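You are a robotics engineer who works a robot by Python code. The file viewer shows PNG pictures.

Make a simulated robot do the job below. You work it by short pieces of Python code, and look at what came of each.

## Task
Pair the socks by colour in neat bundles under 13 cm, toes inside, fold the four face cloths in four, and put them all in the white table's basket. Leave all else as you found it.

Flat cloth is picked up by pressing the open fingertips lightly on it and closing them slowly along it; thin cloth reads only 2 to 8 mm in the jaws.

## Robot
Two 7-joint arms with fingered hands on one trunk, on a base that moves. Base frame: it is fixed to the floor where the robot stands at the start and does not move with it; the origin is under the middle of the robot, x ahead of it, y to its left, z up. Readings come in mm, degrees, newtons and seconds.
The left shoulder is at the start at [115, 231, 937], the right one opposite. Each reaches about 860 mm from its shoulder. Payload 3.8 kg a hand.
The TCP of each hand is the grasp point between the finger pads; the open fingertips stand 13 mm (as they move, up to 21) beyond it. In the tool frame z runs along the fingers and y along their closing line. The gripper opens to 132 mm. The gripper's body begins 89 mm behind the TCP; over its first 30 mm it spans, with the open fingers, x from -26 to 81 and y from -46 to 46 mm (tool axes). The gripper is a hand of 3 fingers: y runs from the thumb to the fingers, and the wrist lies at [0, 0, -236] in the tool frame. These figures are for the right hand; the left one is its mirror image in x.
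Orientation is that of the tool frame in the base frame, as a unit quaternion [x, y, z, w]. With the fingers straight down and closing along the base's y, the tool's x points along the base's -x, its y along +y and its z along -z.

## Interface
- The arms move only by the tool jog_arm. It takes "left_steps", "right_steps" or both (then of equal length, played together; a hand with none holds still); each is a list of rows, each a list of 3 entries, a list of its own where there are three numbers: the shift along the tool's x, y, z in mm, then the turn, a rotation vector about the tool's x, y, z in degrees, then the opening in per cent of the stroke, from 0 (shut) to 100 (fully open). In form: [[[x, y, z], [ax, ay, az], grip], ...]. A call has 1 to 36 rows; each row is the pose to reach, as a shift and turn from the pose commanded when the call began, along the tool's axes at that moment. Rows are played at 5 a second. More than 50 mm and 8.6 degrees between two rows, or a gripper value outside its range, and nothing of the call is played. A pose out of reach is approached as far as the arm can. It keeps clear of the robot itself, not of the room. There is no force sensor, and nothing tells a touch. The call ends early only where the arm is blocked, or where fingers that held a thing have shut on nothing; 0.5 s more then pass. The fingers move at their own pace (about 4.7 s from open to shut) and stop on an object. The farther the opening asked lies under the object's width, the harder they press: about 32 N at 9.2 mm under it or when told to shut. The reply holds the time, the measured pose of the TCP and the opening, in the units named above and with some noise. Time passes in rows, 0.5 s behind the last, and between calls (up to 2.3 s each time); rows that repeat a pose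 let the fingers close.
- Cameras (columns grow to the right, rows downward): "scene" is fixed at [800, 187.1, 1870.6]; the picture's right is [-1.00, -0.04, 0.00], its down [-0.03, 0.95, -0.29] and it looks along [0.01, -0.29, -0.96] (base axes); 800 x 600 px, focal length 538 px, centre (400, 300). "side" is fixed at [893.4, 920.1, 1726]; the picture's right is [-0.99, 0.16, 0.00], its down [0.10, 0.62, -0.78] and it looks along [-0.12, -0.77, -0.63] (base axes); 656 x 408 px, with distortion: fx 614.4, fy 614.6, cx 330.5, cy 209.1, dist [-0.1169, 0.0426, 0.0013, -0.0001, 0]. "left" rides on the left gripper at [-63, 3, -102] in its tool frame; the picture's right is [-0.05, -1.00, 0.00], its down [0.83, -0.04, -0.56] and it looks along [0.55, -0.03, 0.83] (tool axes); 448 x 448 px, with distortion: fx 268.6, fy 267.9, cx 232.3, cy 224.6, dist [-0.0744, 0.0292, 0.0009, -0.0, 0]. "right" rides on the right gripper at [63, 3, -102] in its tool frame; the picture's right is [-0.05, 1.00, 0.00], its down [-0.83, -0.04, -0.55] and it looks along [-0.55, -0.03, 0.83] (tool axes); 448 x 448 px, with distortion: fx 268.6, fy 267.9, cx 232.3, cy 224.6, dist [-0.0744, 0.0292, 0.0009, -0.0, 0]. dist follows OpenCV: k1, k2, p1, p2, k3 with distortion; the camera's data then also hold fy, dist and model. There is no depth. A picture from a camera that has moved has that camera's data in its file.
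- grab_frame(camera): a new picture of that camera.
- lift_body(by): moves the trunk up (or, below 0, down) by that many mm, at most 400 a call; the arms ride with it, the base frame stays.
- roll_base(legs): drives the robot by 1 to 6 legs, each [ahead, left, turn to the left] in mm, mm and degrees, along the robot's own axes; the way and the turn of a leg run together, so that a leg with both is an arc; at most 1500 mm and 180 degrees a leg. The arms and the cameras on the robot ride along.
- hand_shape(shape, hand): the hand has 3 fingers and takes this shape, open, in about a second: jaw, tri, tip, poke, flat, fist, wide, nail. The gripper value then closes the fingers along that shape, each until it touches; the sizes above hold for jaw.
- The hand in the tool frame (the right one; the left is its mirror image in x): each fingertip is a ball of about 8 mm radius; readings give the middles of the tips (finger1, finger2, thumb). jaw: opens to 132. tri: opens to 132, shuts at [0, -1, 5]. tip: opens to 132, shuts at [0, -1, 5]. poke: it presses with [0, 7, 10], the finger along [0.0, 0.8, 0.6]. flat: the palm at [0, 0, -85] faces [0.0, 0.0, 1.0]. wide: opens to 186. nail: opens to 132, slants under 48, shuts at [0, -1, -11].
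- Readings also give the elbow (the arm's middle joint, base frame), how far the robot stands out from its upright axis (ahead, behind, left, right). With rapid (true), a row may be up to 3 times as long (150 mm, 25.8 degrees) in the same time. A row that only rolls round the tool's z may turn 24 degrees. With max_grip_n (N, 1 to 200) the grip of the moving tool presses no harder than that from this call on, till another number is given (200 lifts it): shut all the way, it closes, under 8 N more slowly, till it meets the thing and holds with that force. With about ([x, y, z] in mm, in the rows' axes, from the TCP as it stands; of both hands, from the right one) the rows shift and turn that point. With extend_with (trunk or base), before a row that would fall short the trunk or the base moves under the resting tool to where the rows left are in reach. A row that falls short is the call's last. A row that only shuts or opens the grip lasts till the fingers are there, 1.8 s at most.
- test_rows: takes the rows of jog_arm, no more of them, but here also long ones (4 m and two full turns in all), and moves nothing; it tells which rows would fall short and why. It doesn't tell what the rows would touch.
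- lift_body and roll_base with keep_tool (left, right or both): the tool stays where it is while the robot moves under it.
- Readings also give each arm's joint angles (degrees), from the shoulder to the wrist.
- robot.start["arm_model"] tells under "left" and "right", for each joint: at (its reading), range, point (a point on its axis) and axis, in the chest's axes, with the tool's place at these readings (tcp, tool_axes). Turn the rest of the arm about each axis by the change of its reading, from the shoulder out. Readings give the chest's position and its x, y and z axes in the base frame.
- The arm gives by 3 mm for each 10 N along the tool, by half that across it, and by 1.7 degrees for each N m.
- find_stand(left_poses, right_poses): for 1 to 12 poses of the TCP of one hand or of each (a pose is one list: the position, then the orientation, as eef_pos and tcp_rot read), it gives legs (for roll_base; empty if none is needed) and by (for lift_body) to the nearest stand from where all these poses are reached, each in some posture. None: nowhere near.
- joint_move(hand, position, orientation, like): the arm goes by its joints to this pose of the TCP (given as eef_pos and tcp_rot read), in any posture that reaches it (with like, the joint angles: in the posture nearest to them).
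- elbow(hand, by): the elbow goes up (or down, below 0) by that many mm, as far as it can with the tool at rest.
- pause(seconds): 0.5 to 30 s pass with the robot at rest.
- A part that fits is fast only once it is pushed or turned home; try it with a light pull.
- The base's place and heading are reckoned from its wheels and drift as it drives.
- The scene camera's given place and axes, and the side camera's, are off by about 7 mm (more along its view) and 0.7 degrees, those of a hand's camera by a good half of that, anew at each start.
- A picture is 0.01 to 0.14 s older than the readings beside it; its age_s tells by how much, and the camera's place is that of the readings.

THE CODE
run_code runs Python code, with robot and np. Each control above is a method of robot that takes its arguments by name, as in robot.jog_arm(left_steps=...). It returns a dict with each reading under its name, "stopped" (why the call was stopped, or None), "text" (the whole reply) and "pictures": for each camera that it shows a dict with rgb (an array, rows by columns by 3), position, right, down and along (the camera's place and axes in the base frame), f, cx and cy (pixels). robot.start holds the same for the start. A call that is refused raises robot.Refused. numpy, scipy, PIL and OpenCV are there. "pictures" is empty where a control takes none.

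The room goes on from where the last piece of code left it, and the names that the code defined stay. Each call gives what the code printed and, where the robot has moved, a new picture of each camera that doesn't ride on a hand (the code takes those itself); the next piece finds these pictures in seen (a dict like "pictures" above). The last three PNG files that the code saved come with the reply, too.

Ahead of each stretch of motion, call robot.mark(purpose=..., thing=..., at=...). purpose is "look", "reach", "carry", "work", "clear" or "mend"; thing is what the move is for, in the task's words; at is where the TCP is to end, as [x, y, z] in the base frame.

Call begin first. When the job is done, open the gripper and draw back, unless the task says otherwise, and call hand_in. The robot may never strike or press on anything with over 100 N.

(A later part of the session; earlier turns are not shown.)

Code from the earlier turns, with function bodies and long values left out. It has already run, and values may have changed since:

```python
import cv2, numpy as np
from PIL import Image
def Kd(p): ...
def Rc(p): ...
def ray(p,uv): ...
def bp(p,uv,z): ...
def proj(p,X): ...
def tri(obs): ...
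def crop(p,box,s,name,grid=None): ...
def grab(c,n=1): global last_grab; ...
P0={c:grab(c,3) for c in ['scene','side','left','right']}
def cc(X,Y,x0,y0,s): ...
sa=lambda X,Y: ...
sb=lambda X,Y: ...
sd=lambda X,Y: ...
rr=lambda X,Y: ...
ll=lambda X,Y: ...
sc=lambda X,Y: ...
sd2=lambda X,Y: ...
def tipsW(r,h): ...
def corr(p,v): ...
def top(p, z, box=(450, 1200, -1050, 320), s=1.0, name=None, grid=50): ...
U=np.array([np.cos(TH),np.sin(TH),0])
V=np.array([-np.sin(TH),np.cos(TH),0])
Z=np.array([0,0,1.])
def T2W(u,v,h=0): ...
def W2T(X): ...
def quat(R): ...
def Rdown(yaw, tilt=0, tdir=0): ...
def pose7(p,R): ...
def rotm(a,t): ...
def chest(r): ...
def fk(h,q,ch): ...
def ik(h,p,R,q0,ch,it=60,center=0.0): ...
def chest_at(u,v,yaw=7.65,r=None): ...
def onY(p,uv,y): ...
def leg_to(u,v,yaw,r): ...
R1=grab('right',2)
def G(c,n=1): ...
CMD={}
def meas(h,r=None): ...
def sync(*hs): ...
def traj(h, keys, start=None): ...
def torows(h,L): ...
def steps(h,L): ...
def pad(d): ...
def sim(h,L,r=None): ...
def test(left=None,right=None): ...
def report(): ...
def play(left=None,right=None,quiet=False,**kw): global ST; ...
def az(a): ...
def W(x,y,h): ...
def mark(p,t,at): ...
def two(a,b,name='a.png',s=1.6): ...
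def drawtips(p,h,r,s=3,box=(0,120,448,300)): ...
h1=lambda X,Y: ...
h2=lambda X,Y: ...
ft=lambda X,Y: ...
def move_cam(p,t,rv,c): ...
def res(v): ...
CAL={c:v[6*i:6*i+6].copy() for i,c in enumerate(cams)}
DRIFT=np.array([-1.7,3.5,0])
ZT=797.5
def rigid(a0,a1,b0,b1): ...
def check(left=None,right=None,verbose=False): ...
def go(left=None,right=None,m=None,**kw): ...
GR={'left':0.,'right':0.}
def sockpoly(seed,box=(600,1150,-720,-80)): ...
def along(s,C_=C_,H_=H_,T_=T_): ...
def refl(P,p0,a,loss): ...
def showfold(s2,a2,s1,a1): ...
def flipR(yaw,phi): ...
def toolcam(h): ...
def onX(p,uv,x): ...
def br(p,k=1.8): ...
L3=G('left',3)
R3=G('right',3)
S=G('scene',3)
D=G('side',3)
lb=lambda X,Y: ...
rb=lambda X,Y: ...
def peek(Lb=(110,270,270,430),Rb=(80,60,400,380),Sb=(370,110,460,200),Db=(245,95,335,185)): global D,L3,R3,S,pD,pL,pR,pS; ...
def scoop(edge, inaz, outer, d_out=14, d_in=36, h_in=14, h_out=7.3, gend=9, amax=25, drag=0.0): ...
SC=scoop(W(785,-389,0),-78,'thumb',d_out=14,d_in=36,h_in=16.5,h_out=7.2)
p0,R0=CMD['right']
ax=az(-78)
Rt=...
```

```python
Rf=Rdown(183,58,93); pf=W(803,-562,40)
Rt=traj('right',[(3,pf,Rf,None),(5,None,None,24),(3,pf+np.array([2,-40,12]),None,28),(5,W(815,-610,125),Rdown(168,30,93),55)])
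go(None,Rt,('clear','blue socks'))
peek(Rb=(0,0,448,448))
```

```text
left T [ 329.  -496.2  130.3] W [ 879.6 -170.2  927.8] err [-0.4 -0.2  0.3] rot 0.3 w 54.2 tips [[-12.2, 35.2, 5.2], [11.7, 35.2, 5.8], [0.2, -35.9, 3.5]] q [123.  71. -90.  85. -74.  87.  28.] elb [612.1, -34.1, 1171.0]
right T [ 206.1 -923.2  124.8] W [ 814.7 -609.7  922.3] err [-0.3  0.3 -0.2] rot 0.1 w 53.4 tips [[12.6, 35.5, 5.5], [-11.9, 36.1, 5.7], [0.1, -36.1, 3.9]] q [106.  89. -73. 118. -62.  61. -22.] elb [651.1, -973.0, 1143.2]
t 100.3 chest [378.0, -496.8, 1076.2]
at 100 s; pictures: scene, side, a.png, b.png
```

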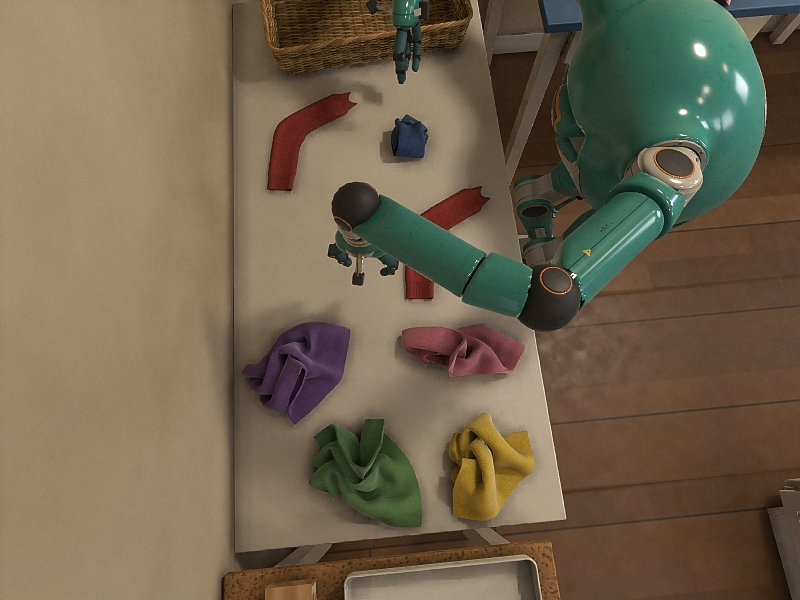

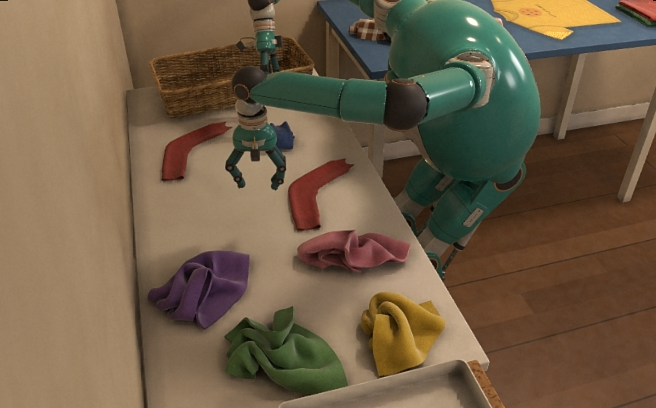

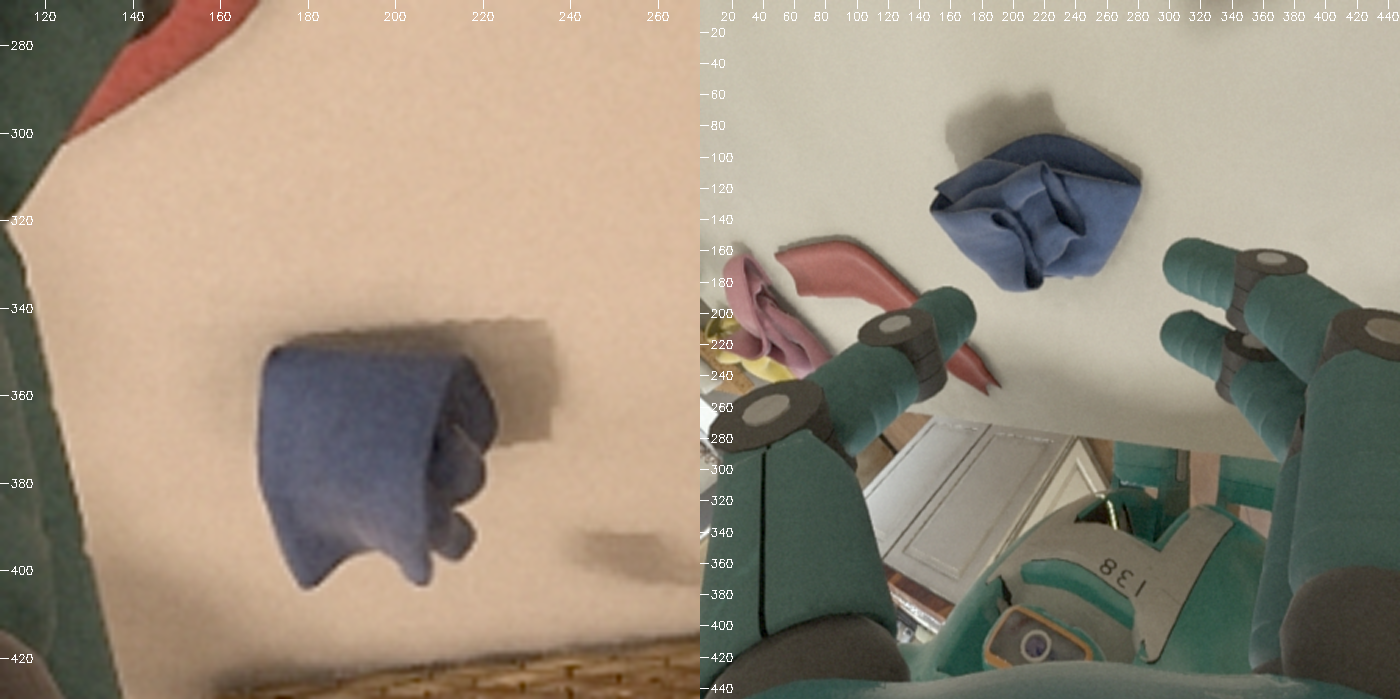

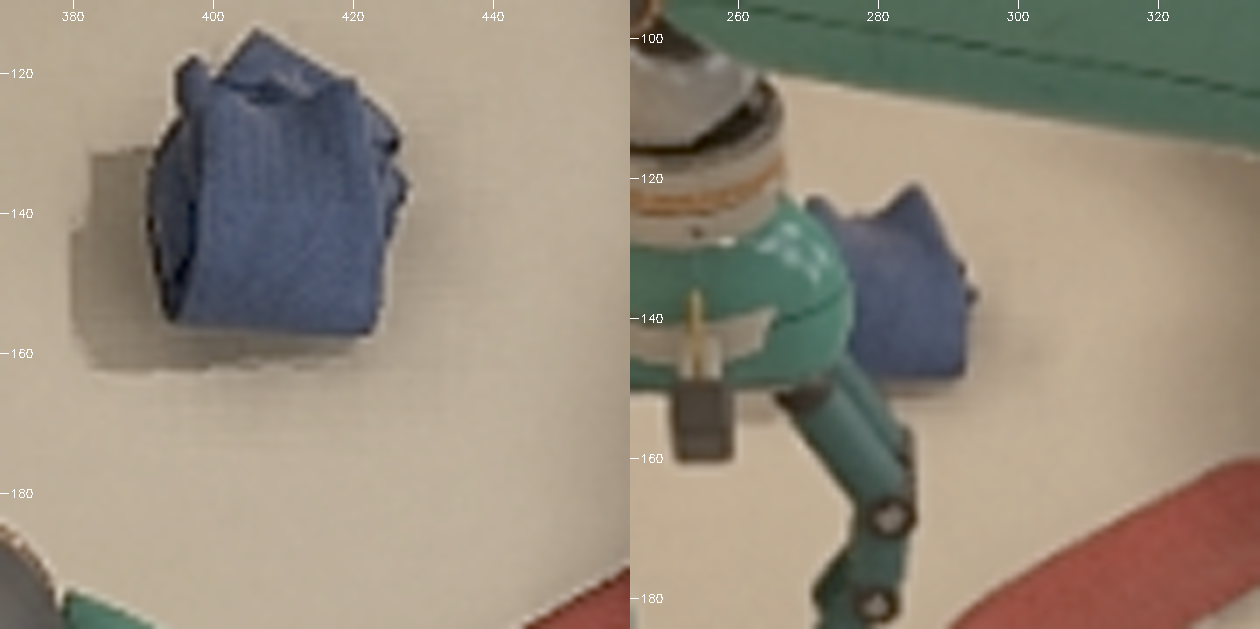

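```python
S0=corr(P0['scene'],CAL['scene']); S0['position']=S0['position']+DRIFT
D0=corr(P0['side'],CAL['side']); D0['position']=D0['position']+DRIFT
Rb1=corr(R1,CAL['right'])
def topT(p,h,box,s,grid=50):
    # top view in the table frame: up=+u, left=+v
    Rm=np.array([U,V,Z]); q=dict(p); q['position']=W2T(p['position']); q['right'],q['down'],q['along']=Rc(p)@Rm.T
    return top(q,h,box,s,None,grid)[0]
box=(0,560,-1300,-980)
ims=[topT(p,95,box,1.3) for p in (S0,D0,Rb1)]; Image.fromarray(np.hstack(ims)).save('a.png')
ims=[topT(S,95,box,1.3),topT(D,95,box,1.3),topT(Rb1,6,box,1.3)]; Image.fromarray(np.hstack(ims)).save('b.png')
for n_,o in {'nose':[(S,pS(258,30)),(R3,pR(1141,180))],'cuff near':[(S,pS(355,80)),(R3,pR(1033,289)),(L3,pL(305,588))],'cuff far':[(S,pS(207,84)),(L3,pL(424,583)),(R3,pR(998,213))],
  'fold far':[(S,pS(172,322)),(L3,pL(455,360))],'fold near':[(S,pS(372,335)),(L3,pL(272,350))],'nose near':[(S,pS(399,140)),(R3,pR(1092,275))]}.items():
    X,e=tri(o); print(n_,X[:2],round(X[2]-ZT),e)
```

```text
nose [ 815.5 -588.3] 10 [1.3, 1.3]
cuff near [ 782.9 -538.8] 57 [1.8, 0.9, 1.9]
cuff far [ 826.3 -534.6] 58 [3.0, 1.3, 2.1]
fold far [ 838.2 -474.7] 13 [0.1, 0.1]
fold near [ 774.1 -476.5] 7 [0.8, 0.8]
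nose near [ 765.7 -547.3] 11 [0.8, 0.8]
at 100 s; pictures: a.png, b.png
```

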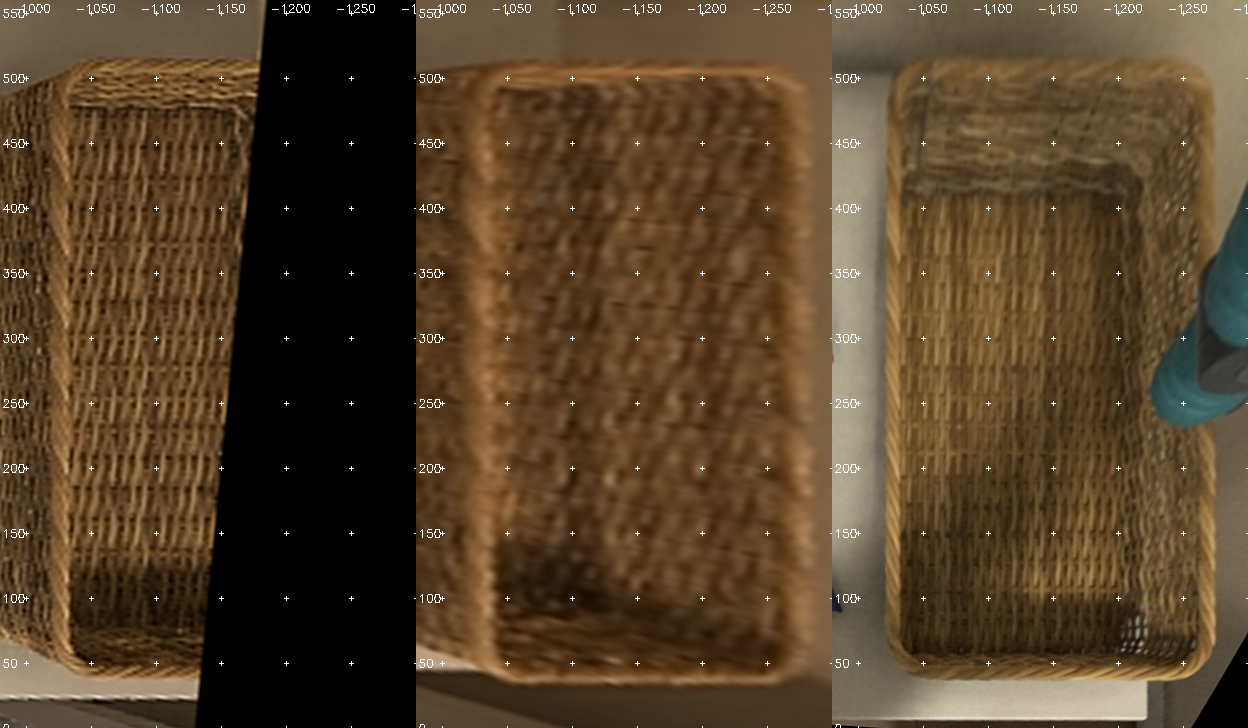

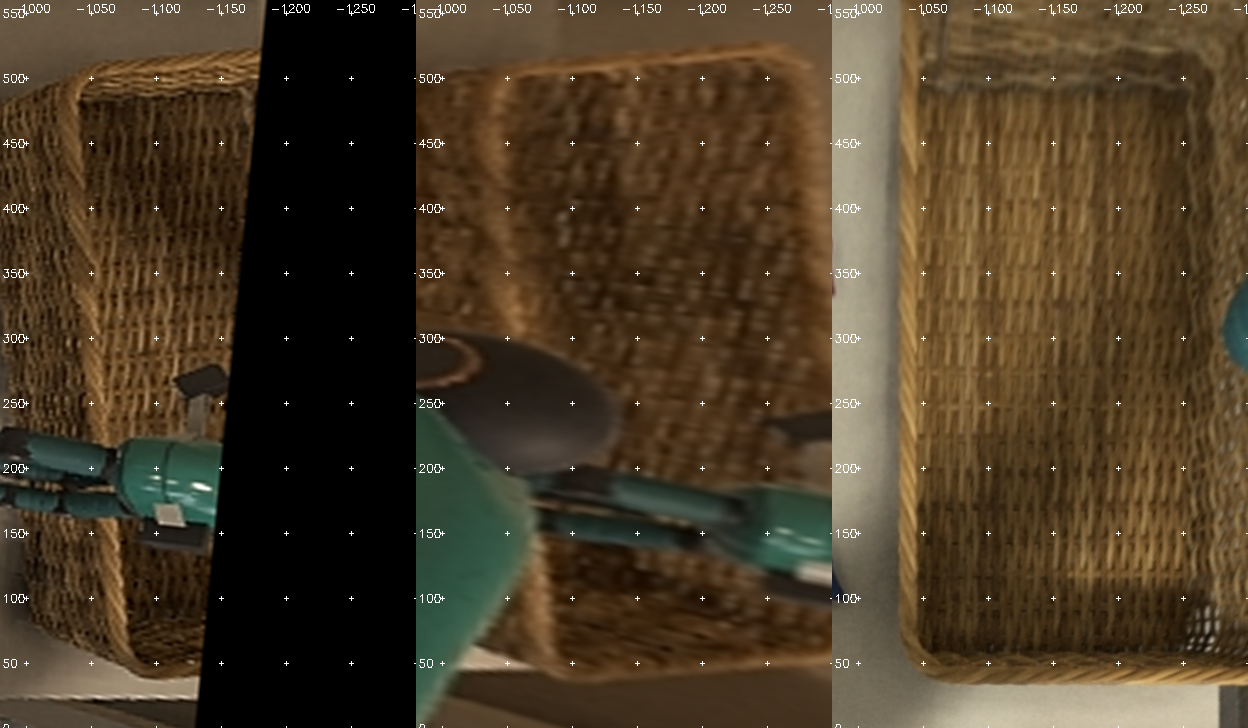

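```python
BK=dict(u=285.,v=-1174.,a=4.7,L=475,Wd=253,H=100)
def B2W(a,b,h=0):
    t=np.radians(BK['a']); return T2W(BK['u']+a*np.cos(t)-b*np.sin(t),BK['v']+a*np.sin(t)+b*np.cos(t),h)
def W2B(X):
    q=W2T(X)-np.array([BK['u'],BK['v'],0]); t=np.radians(BK['a']); return np.stack([q[...,0]*np.cos(t)+q[...,1]*np.sin(t),-q[...,0]*np.sin(t)+q[...,1]*np.cos(t),q[...,2]],-1)
def spheres(h,g):
    g=max(g,4); dip=24+.40*g; pip=38+.30*g; S_=[]
    for x,sg,e in ((12,1,0),(-12,1,0),(0,-1,3)):
        ch_=[(x,sg*(g/2+8),5,8),(x,sg*dip,-14,9),(x,sg*(pip+e),-45,10.5),(x,sg*(32+e),-92,11)]
        ch_=np.array(ch_,float)
        for a,b in zip(ch_,ch_[1:]): S_+=[a,(a+b)/2]
    for y in (-22,0,22): S_+=[(0,y,-112,27),(0,y*.6,-140,33)]
    S_+=[(0,0,-170,40),(0,0,-200,42),(0,0,-236,45),(45,0,-118,13),(66,3,-108,19),(-42,0,-125,15),(-42,0,-145,15)]
    S_=np.array(S_,float)
    if h=='left': S_[:,0]*=-1
    return S_
def handW(h,p,R,g):
    s=spheres(h,g); return p+s[:,:3]@R.T,s[:,3]
def dbasket(X):
    q=W2B(X); hh=np.clip(q[:,2],0,BK['H']-7); sh=(BK['H']-7-hh)*0.13
    ax_,ay=BK['L']/2-7-sh-20,BK['Wd']/2-7-sh-20
    dx,dy=np.abs(q[:,0])-ax_,np.abs(q[:,1])-ay
    sd=np.hypot(np.maximum(dx,0),np.maximum(dy,0))+np.minimum(np.maximum(dx,dy),0)-20
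    return np.hypot(sd,q[:,2]-hh)-7
def clear(left=None,right=None):
    d,n=pad({h:v for h,v in (('left',left),('right',right)) if v}); out={}
    for h in ('left','right'):
        if h not in d: d[h]=[CMD[h]+(GR[h],)]*n
    res={k:(1e9,0) for k in ('basket','table','knuckle','wall','hands')}
    for i in range(n):
        Hs={h:handW(h,*d[h][i]) for h in d}
        for h,(X,r_) in Hs.items():
            t=W2T(X); tb=t[:,2]-r_; body=np.ones(len(X),bool); body[[0,1,6,7,12,13]]=False
            for k,val in (('basket',(dbasket(X)-r_).min()),('table',tb.min()),('knuckle',tb[body].min()),('wall',(618-t[:,0]-r_).min())):
                if val<res[k][0]: res[k]=(round(float(val),1),i,h)
        (A,ra),(B,rb_)=Hs['left'],Hs['right']; val=(np.linalg.norm(A[:,None]-B[None],axis=2)-ra[:,None]-rb_[None]).min()
        if val<res['hands'][0]: res['hands']=(round(float(val),1),i)
    return res
def go(left=None,right=None,m=None,basket=6,table=-5,hands=8,**kw):
    c=clear(left,right); print('clear',c)
    assert c['basket'][0]>=basket and c['table'][0]>=table and c['knuckle'][0]>=-1 and c['wall'][0]>15 and c['hands'][0]>=hands,'too close'
    assert check(left,right),'not in reach'
    if m: mark(m[0],m[1],(left if (len(m)>2 and m[2]=='left') or not right else right)[-1][0])
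    return play(left,right,**kw)
b0=dict(BK); BK.update(u=275.5,v=-1148.5,a=0); print('the earlier withdrawal:',clear(None,[(W(805,-602,52),Rdown(183,58,93),28)])); BK=b0
gb=W(804,-530,0)
Rt=traj('right',[(12,gb+88*Z,Rdown(181),122),(3,gb+50*Z,None,132),(4,gb+13.5*Z,None,132)])
go(None,Rt,('reach','blue sock bundle'))
peek(Rb=(0,0,448,448))
```

```text
the earlier withdrawal: {'basket': (-25.5, 0, 'right'), 'table': (20.6, 0, 'right'), 'knuckle': (20.6, 0, 'right'), 'wall': (222.0, 0, 'left'), 'hands': (397.1, 0)}
clear {'basket': (65.5, 0, 'right'), 'table': (0.5, 18, 'right'), 'knuckle': (18.5, 18, 'right'), 'wall': (222.0, 0, 'left'), 'hands': (254.1, 11)}
left T [ 328.9 -496.   130.3] W [ 879.5 -170.   927.8] err [-0.5  0.   0.3] rot 0.3 w 54.2 tips [[-12.2, 35.2, 5.2], [11.7, 35.2, 5.8], [0.2, -35.9, 3.5]] q [123.  71. -90.  85. -74.  87.  28.] elb [611.9, -34.0, 1170.0]
right T [ 206.4 -842.3   13.3] W [ 804.2 -529.5  810.8] err [ 0.2  0.5 -0.2] rot 0.1 w 130.6 tips [[11.7, 74.0, 5.3], [-11.8, 73.7, 4.7], [0.0, -75.5, 3.8]] q [114.  55. -86. 111. -88.  78.  -3.] elb [762.2, -819.0, 1111.0]
t 104.4 chest [378.0, -496.9, 1075.5]
at 104 s; pictures: scene, side, a.png, b.png
```

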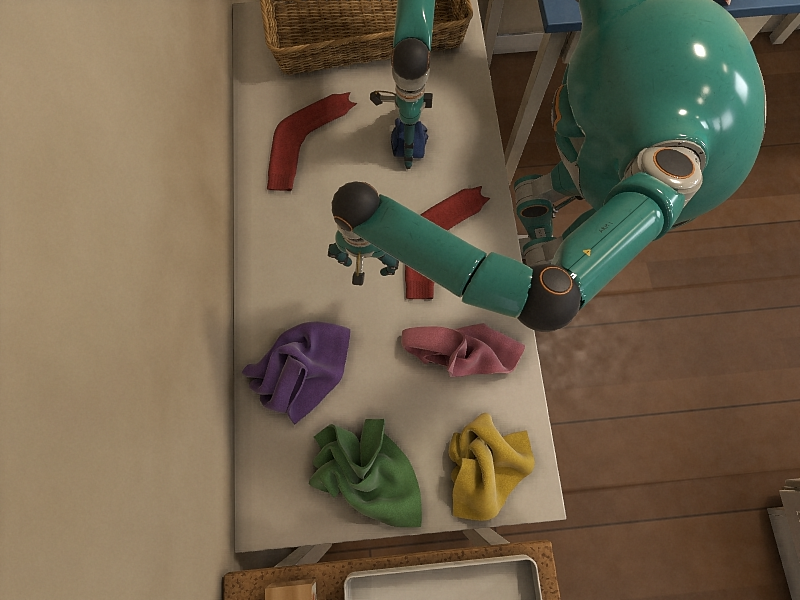

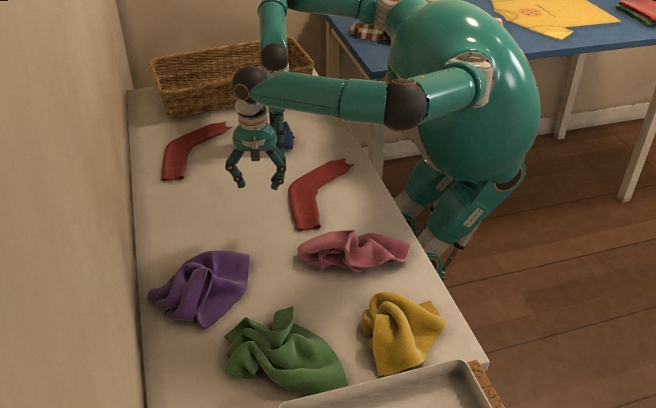

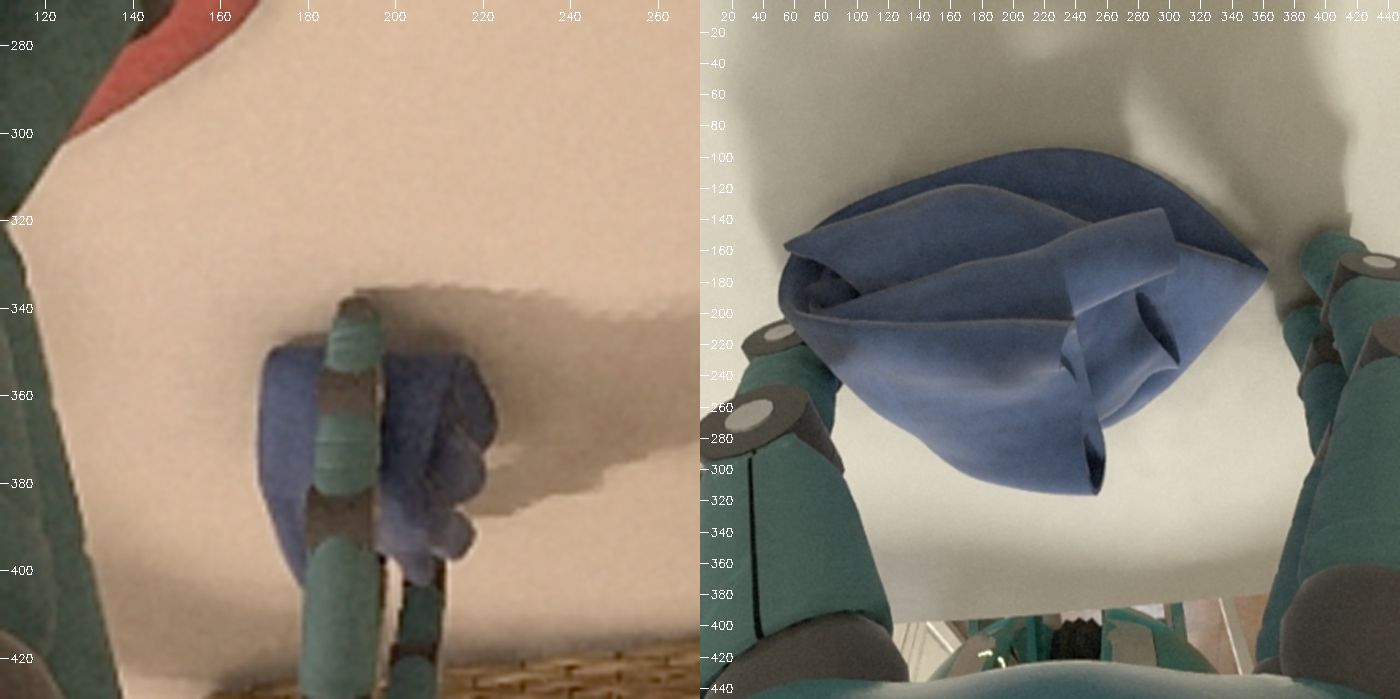

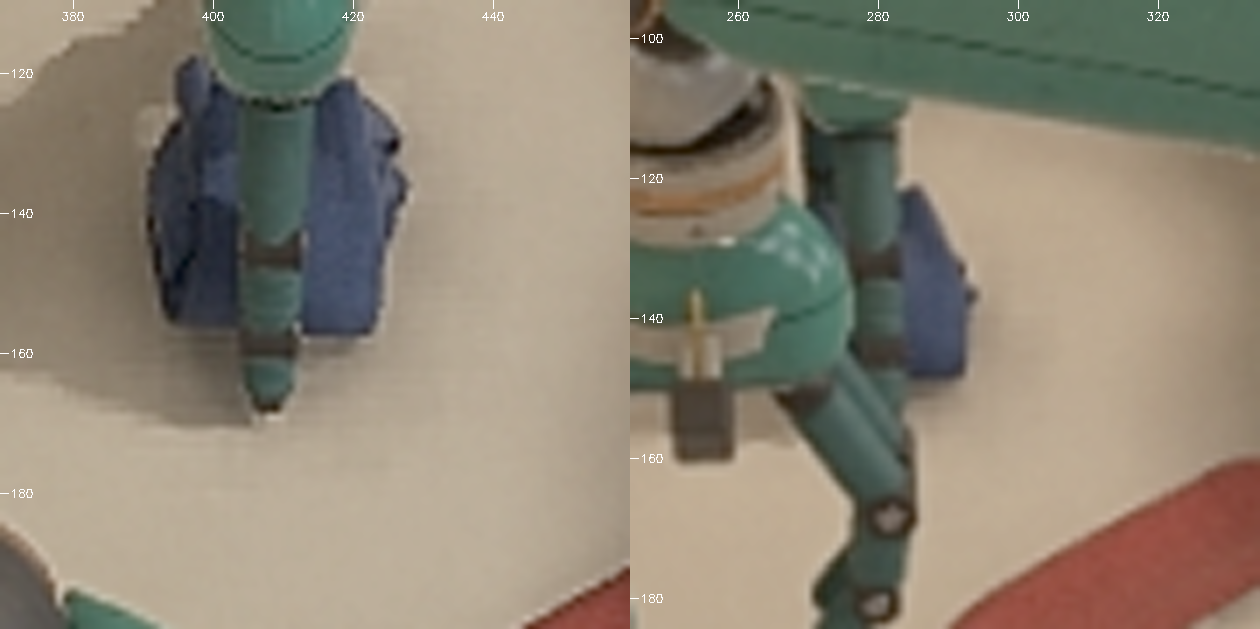

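```python
gb=W(804,-527,0)
Rt=traj('right',[(3,gb+13*Z,None,116),(11,None,None,58),(1,None,None,58),(4,gb+50*Z,None,58)])
go(None,Rt,('reach','blue sock bundle'))
peek(Rb=(0,0,448,448))
```

```text
clear {'basket': (128.2, 0, 'right'), 'table': (0.0, 2, 'right'), 'knuckle': (18.0, 2, 'right'), 'wall': (222.0, 0, 'left'), 'hands': (263.4, 17)}
left T [ 329.  -496.1  130.2] W [ 879.6 -170.1  927.7] err [-0.4 -0.1  0.2] rot 0.2 w 54.2 tips [[-12.2, 35.2, 5.2], [11.7, 35.2, 5.8], [0.2, -35.9, 3.5]] q [123.  71. -90.  85. -74.  87.  27.] elb [612.2, -34.0, 1171.9]
right T [ 206.4 -839.6   50.5] W [ 803.8 -526.9  848. ] err [-0.2  0.1  0.5] rot 0.1 w 38.0 tips [[12.0, 26.3, 3.7], [-12.2, 26.1, 3.5], [-0.3, -24.1, 3.0]] q [117.  56. -85. 111. -84.  80.  -4.] elb [759.1, -819.0, 1133.0]
t 112.3 chest [377.5, -496.6, 1077.5]
at 112 s; pictures: scene, side, a.png, b.png
```

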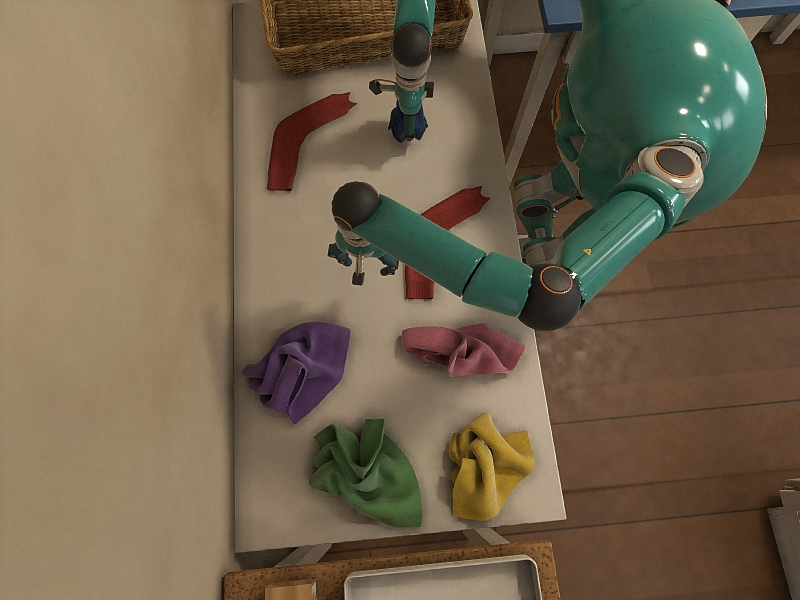

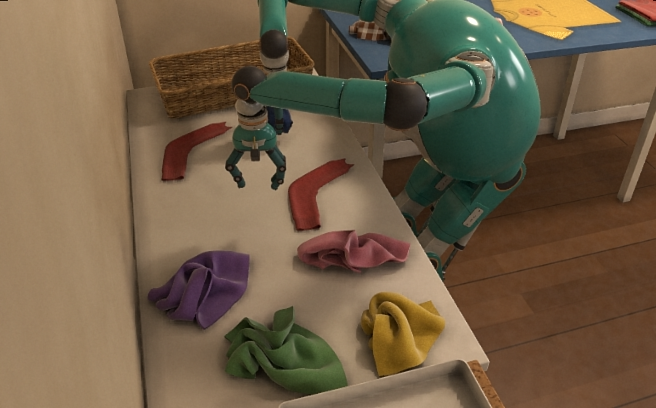

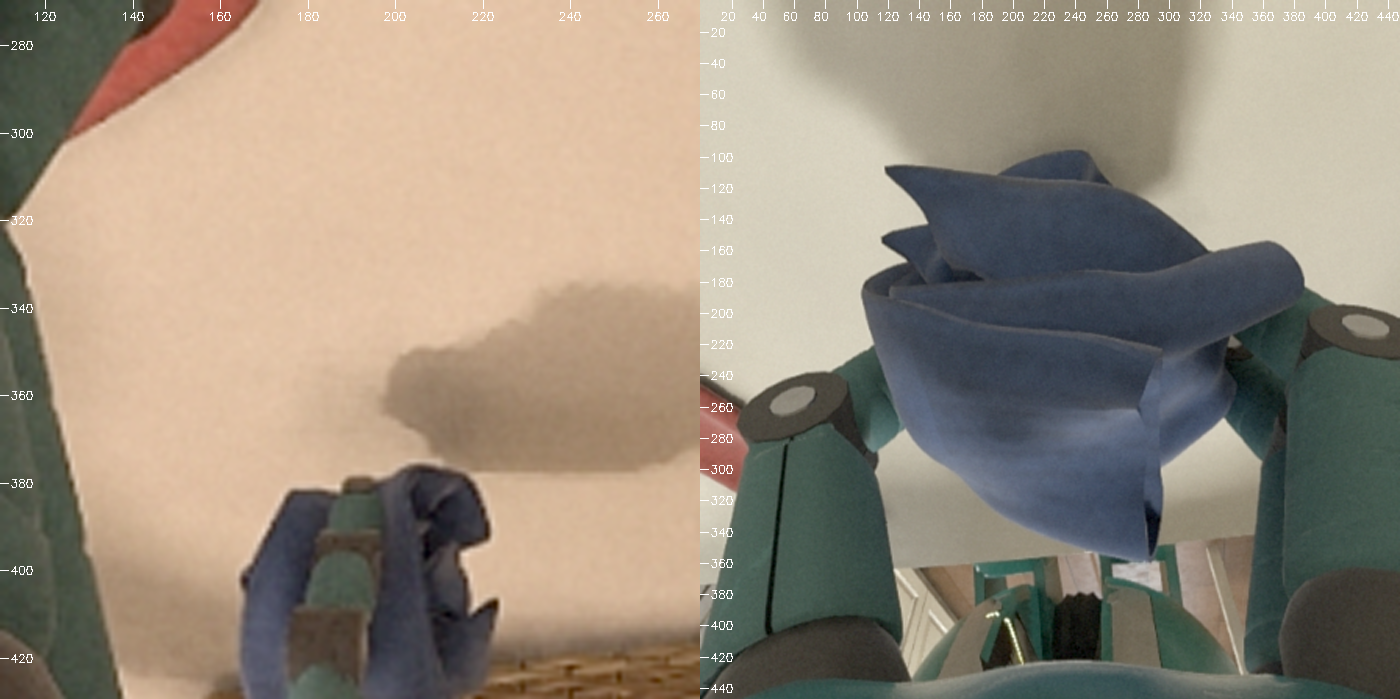

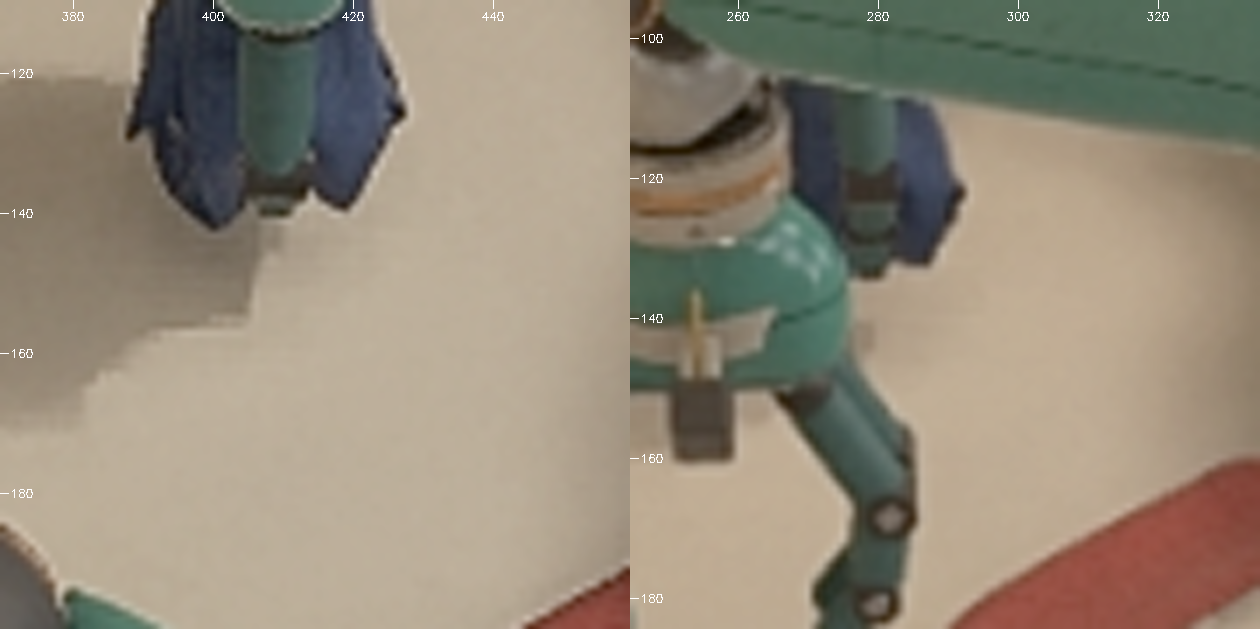

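```python
pb=B2W(-140,-46,0); yb=97.65+BK['a']
Rt=traj('right',[(4,W(802,-570,118),Rdown(162),None),(4,W(796,-700,150),Rdown(133),None),(6,pb+135*Z,flipR(yb,8),None)])
go(None,Rt,('carry','blue sock bundle'))
peek(Lb=(110,290,330,448),Rb=(0,0,448,448),Sb=(250,0,490,110),Db=(140,20,340,130))
```

```text
clear {'basket': (36.0, 9, 'right'), 'table': (50.4, 0, 'right'), 'knuckle': (68.4, 0, 'right'), 'wall': (222.0, 0, 'left'), 'hands': (270.9, 0)}
left T [ 328.9 -496.   130.3] W [ 879.5 -170.   927.8] err [-0.5  0.   0.3] rot 0.3 w 54.2 tips [[-12.2, 35.2, 5.2], [11.7, 35.2, 5.8], [0.2, -35.9, 3.5]] q [123.  71. -90.  85. -74.  87.  28.] elb [612.1, -34.1, 1170.9]
right T [  148.4 -1231.6   134.7] W [ 798.5 -923.1  932.2] err [-0.8 -0.4 -0.3] rot 0.3 w 29.2 tips [[11.9, 25.0, 4.5], [-12.3, 22.8, 5.6], [-0.1, -23.3, 4.5]] q [112. 114. -83. 114. -81.  90.  20.] elb [525.1, -1026.0, 1173.0]
t 115.8 chest [377.9, -497.0, 1076.0]
at 116 s; pictures: scene, side, a.png
```

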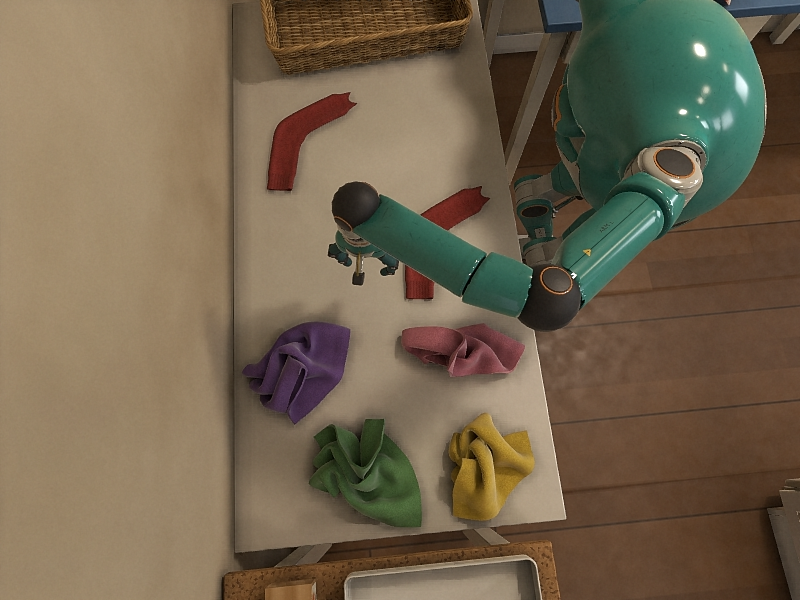

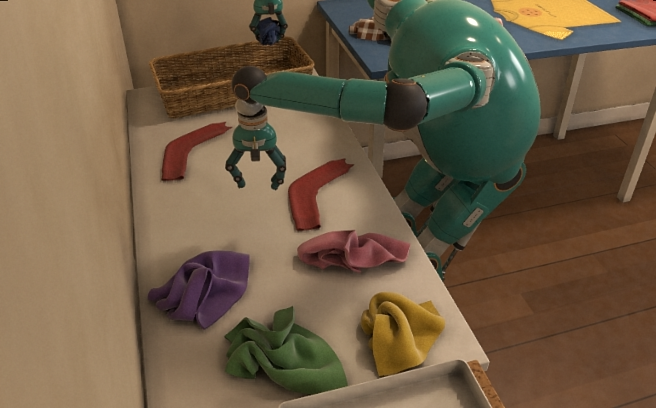

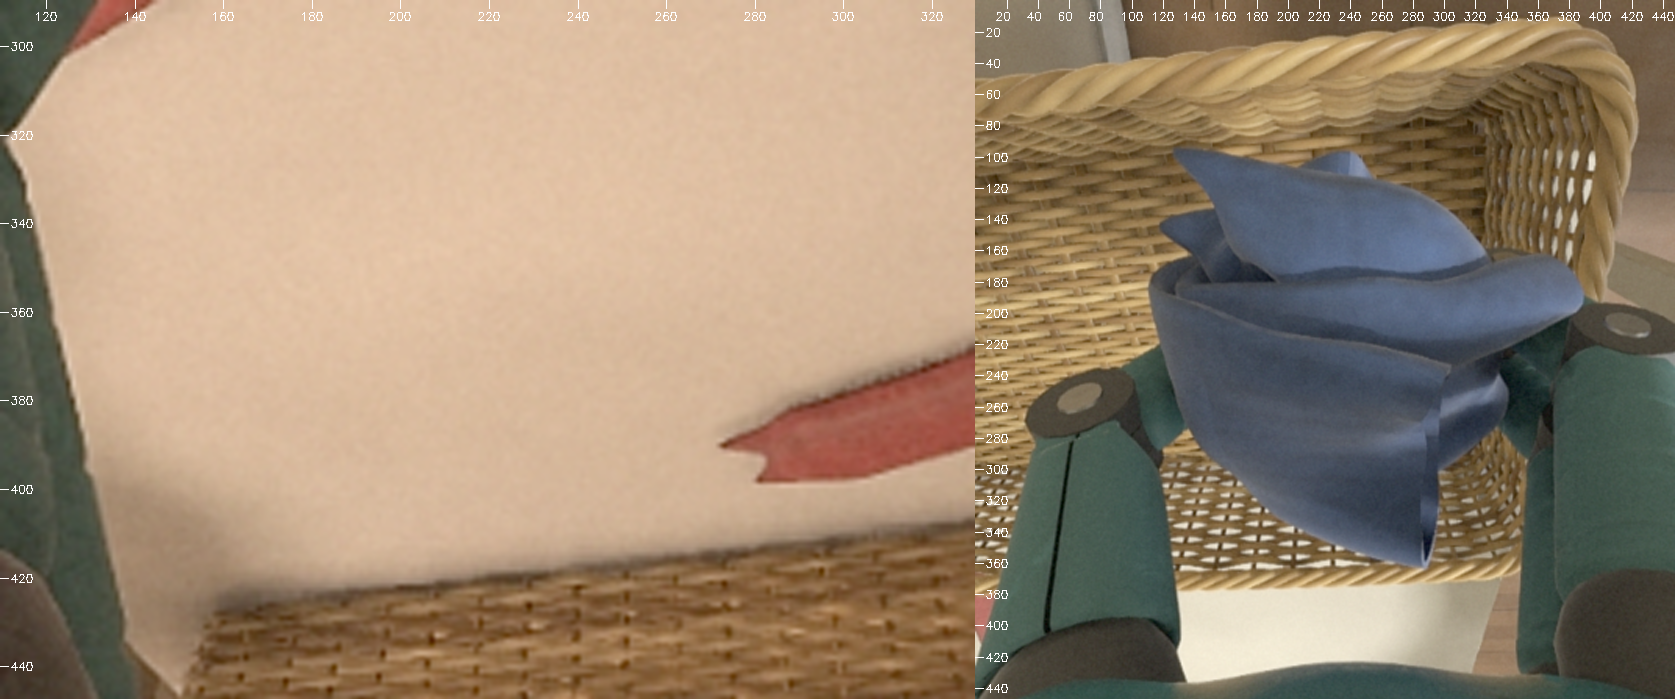

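```python
for n_,uv in [('back rim',(1000,93)),('back rim',(1250,68)),('back rim',(1480,42)),('near rim',(1612,130)),('near rim',(1598,260)),('left rim',(1200,582)),('left rim',(1480,572))]:
    print(n_,W2B(bp(R3,pR(*uv),ZT+94)))
for n_,uv in [('floor near',(1485,170)),('floor back',(1250,150))]: print(n_,W2B(bp(R3,pR(*uv),ZT+6)))
pb=B2W(-138,-44,0)
Rt=traj('right',[(4,pb+50*Z,None,None),(3,pb+24*Z,None,None),(11,None,None,92)])
print(clear(None,Rt),check(None,Rt))
```

```text
back rim [ -33.2 -115.    94. ]
back rim [-115.1 -115.5   94. ]
back rim [-186.  -118.3   94. ]
near rim [-231.7  -92.1   94. ]
near rim [-235.6  -48.2   94. ]
left rim [-48.2 127.9  94. ]
left rim [-207.9  127.2   94. ]
floor near [-218.2  -76.1    6. ]
floor back [-94.3 -93.    6. ]
{'basket': (6.0, 17, 'right'), 'table': (9.4, 17, 'right'), 'knuckle': (27.2, 17, 'right'), 'wall': (222.0, 0, 'left'), 'hands': (621.4, 4)} True
at 116 s; pictures: scene, side
```

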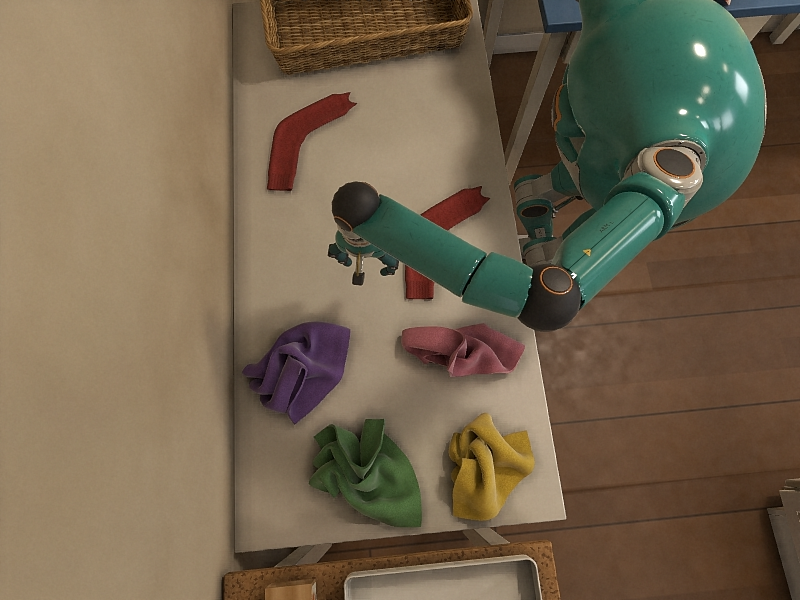

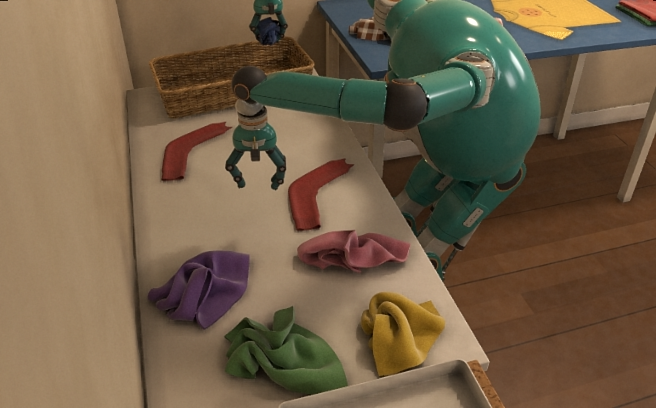

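```python
BK.update(u=282.,v=-1169.)
pb=B2W(-138,-46,0)
Rt=traj('right',[(4,pb+52*Z,None,None),(3,pb+25*Z,None,None),(3,None,None,62),(8,None,None,92)])
go(None,Rt,('carry','blue sock bundle'),basket=4)
peek(Lb=(110,290,330,448),Rb=(0,0,448,448),Sb=(250,0,490,110),Db=(140,20,340,130))
```

```text
clear {'basket': (6.1, 17, 'right'), 'table': (10.4, 17, 'right'), 'knuckle': (28.2, 17, 'right'), 'wall': (222.0, 0, 'left'), 'hands': (619.2, 4)}
left T [ 328.9 -496.1  130.3] W [ 879.5 -170.1  927.8] err [-0.5 -0.1  0.3] rot 0.3 w 54.2 tips [[-12.2, 35.2, 5.2], [11.7, 35.2, 5.8], [0.2, -35.9, 3.5]] q [123.  71. -90.  85. -74.  87.  28.] elb [612.1, -34.1, 1170.9]
right T [  147.3 -1226.5    25.1] W [ 796.8 -918.2  822.6] err [-0.8 -0.5  0.1] rot 0.3 w 90.8 tips [[12.4, 52.8, 6.4], [-12.3, 53.0, 5.5], [-0.2, -55.4, 4.0]] q [100. 110. -90. 117. -90.  72.  26.] elb [546.9, -1023.9, 1160.1]
t 121.5 chest [377.9, -497.0, 1076.0]
at 122 s; pictures: scene, side, a.png
```

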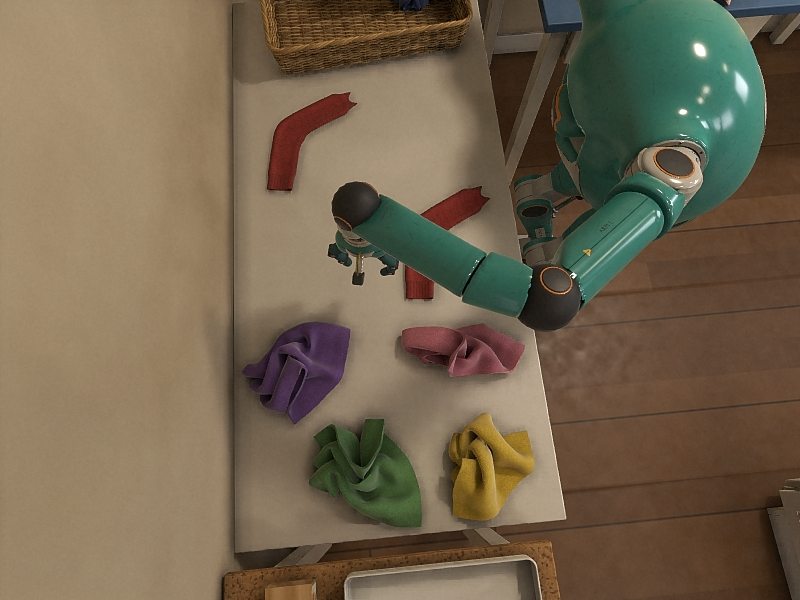

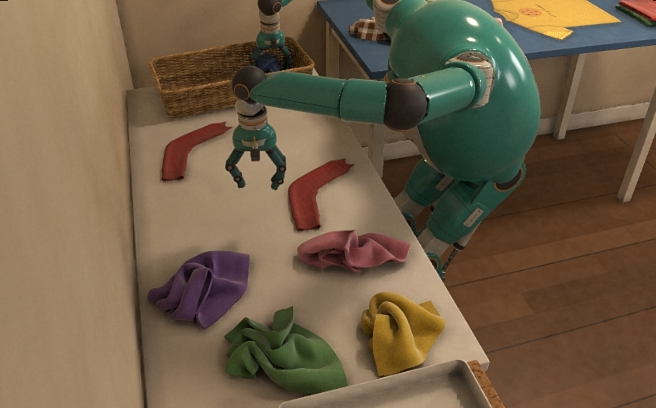

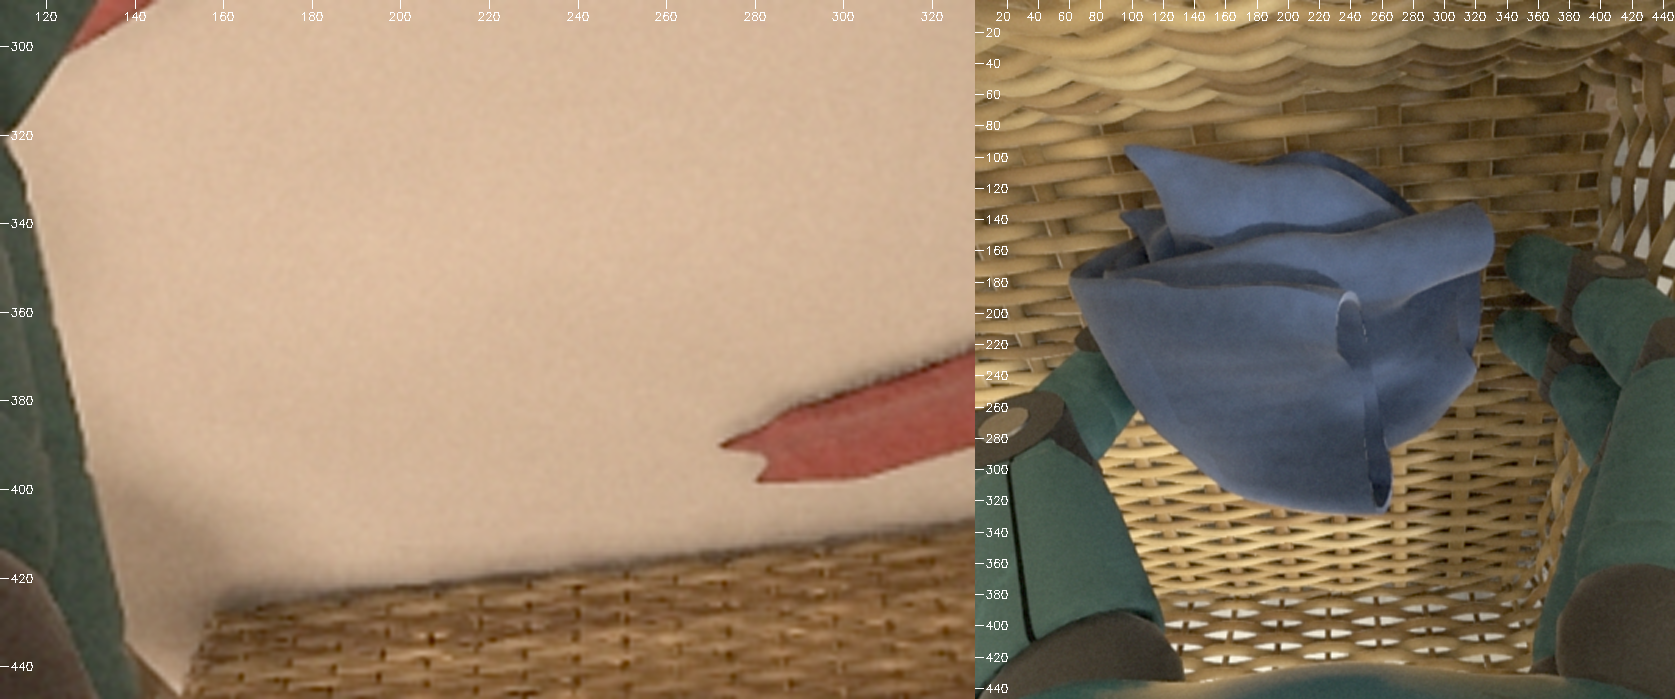

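```python
Rt=traj('right',[(5,B2W(-127,-46,25),None,114),(4,B2W(-120,-44,88),None,114)])
go(None,Rt,('clear','blue sock bundle'),basket=4,quiet=True)
Rt=traj('right',[(4,B2W(-55,30,92),Rdown(100),105),(3,B2W(-38,82,58),Rdown(100),100),(6,B2W(-38,121,58),Rdown(99),None),(2,B2W(-38,110,66),None,None),(3,B2W(-36,100,140),None,90)])
go(None,Rt,('mend','basket'),basket=-40)
S=G('scene',2);D=G('side',2);R3=G('right',2)
box=(0,560,-1300,-980)
Image.fromarray(np.hstack([topT(S0,95,box,1.3),topT(S,95,box,1.3),topT(D,95,box,1.3)])).save('a.png'); two(R3,G('left'),'b.png')
```

```text
clear {'basket': (6.4, 0, 'right'), 'table': (10.4, 4, 'right'), 'knuckle': (28.2, 4, 'right'), 'wall': (222.0, 0, 'left'), 'hands': (613.0, 7)}
clear {'basket': (-15.5, 12, 'right'), 'table': (45.0, 6, 'right'), 'knuckle': (63.0, 6, 'right'), 'wall': (222.0, 0, 'left'), 'hands': (453.2, 12)}
left T [ 329.  -496.1  130.2] W [ 879.6 -170.1  927.7] err [-0.4 -0.1  0.2] rot 0.3 w 54.2 tips [[-12.2, 35.2, 5.2], [11.7, 35.2, 5.8], [0.2, -35.9, 3.5]] q [123.  71. -90.  85. -74.  87.  28.] elb [612.1, -34.1, 1170.9]
right T [  237.6 -1072.4   139.8] W [ 865.7 -753.4  937.3] err [-0.4 -0.1 -0.2] rot 0.2 w 87.2 tips [[11.9, 51.5, 4.7], [-11.9, 52.2, 4.8], [-0.2, -53.3, 4.5]] q [115.  88. -77. 106. -76.  91.  42.] elb [655.0, -964.9, 1161.0]
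t 127.8 chest [377.9, -497.0, 1076.2]
at 128 s; pictures: scene, side, a.png, b.png
```

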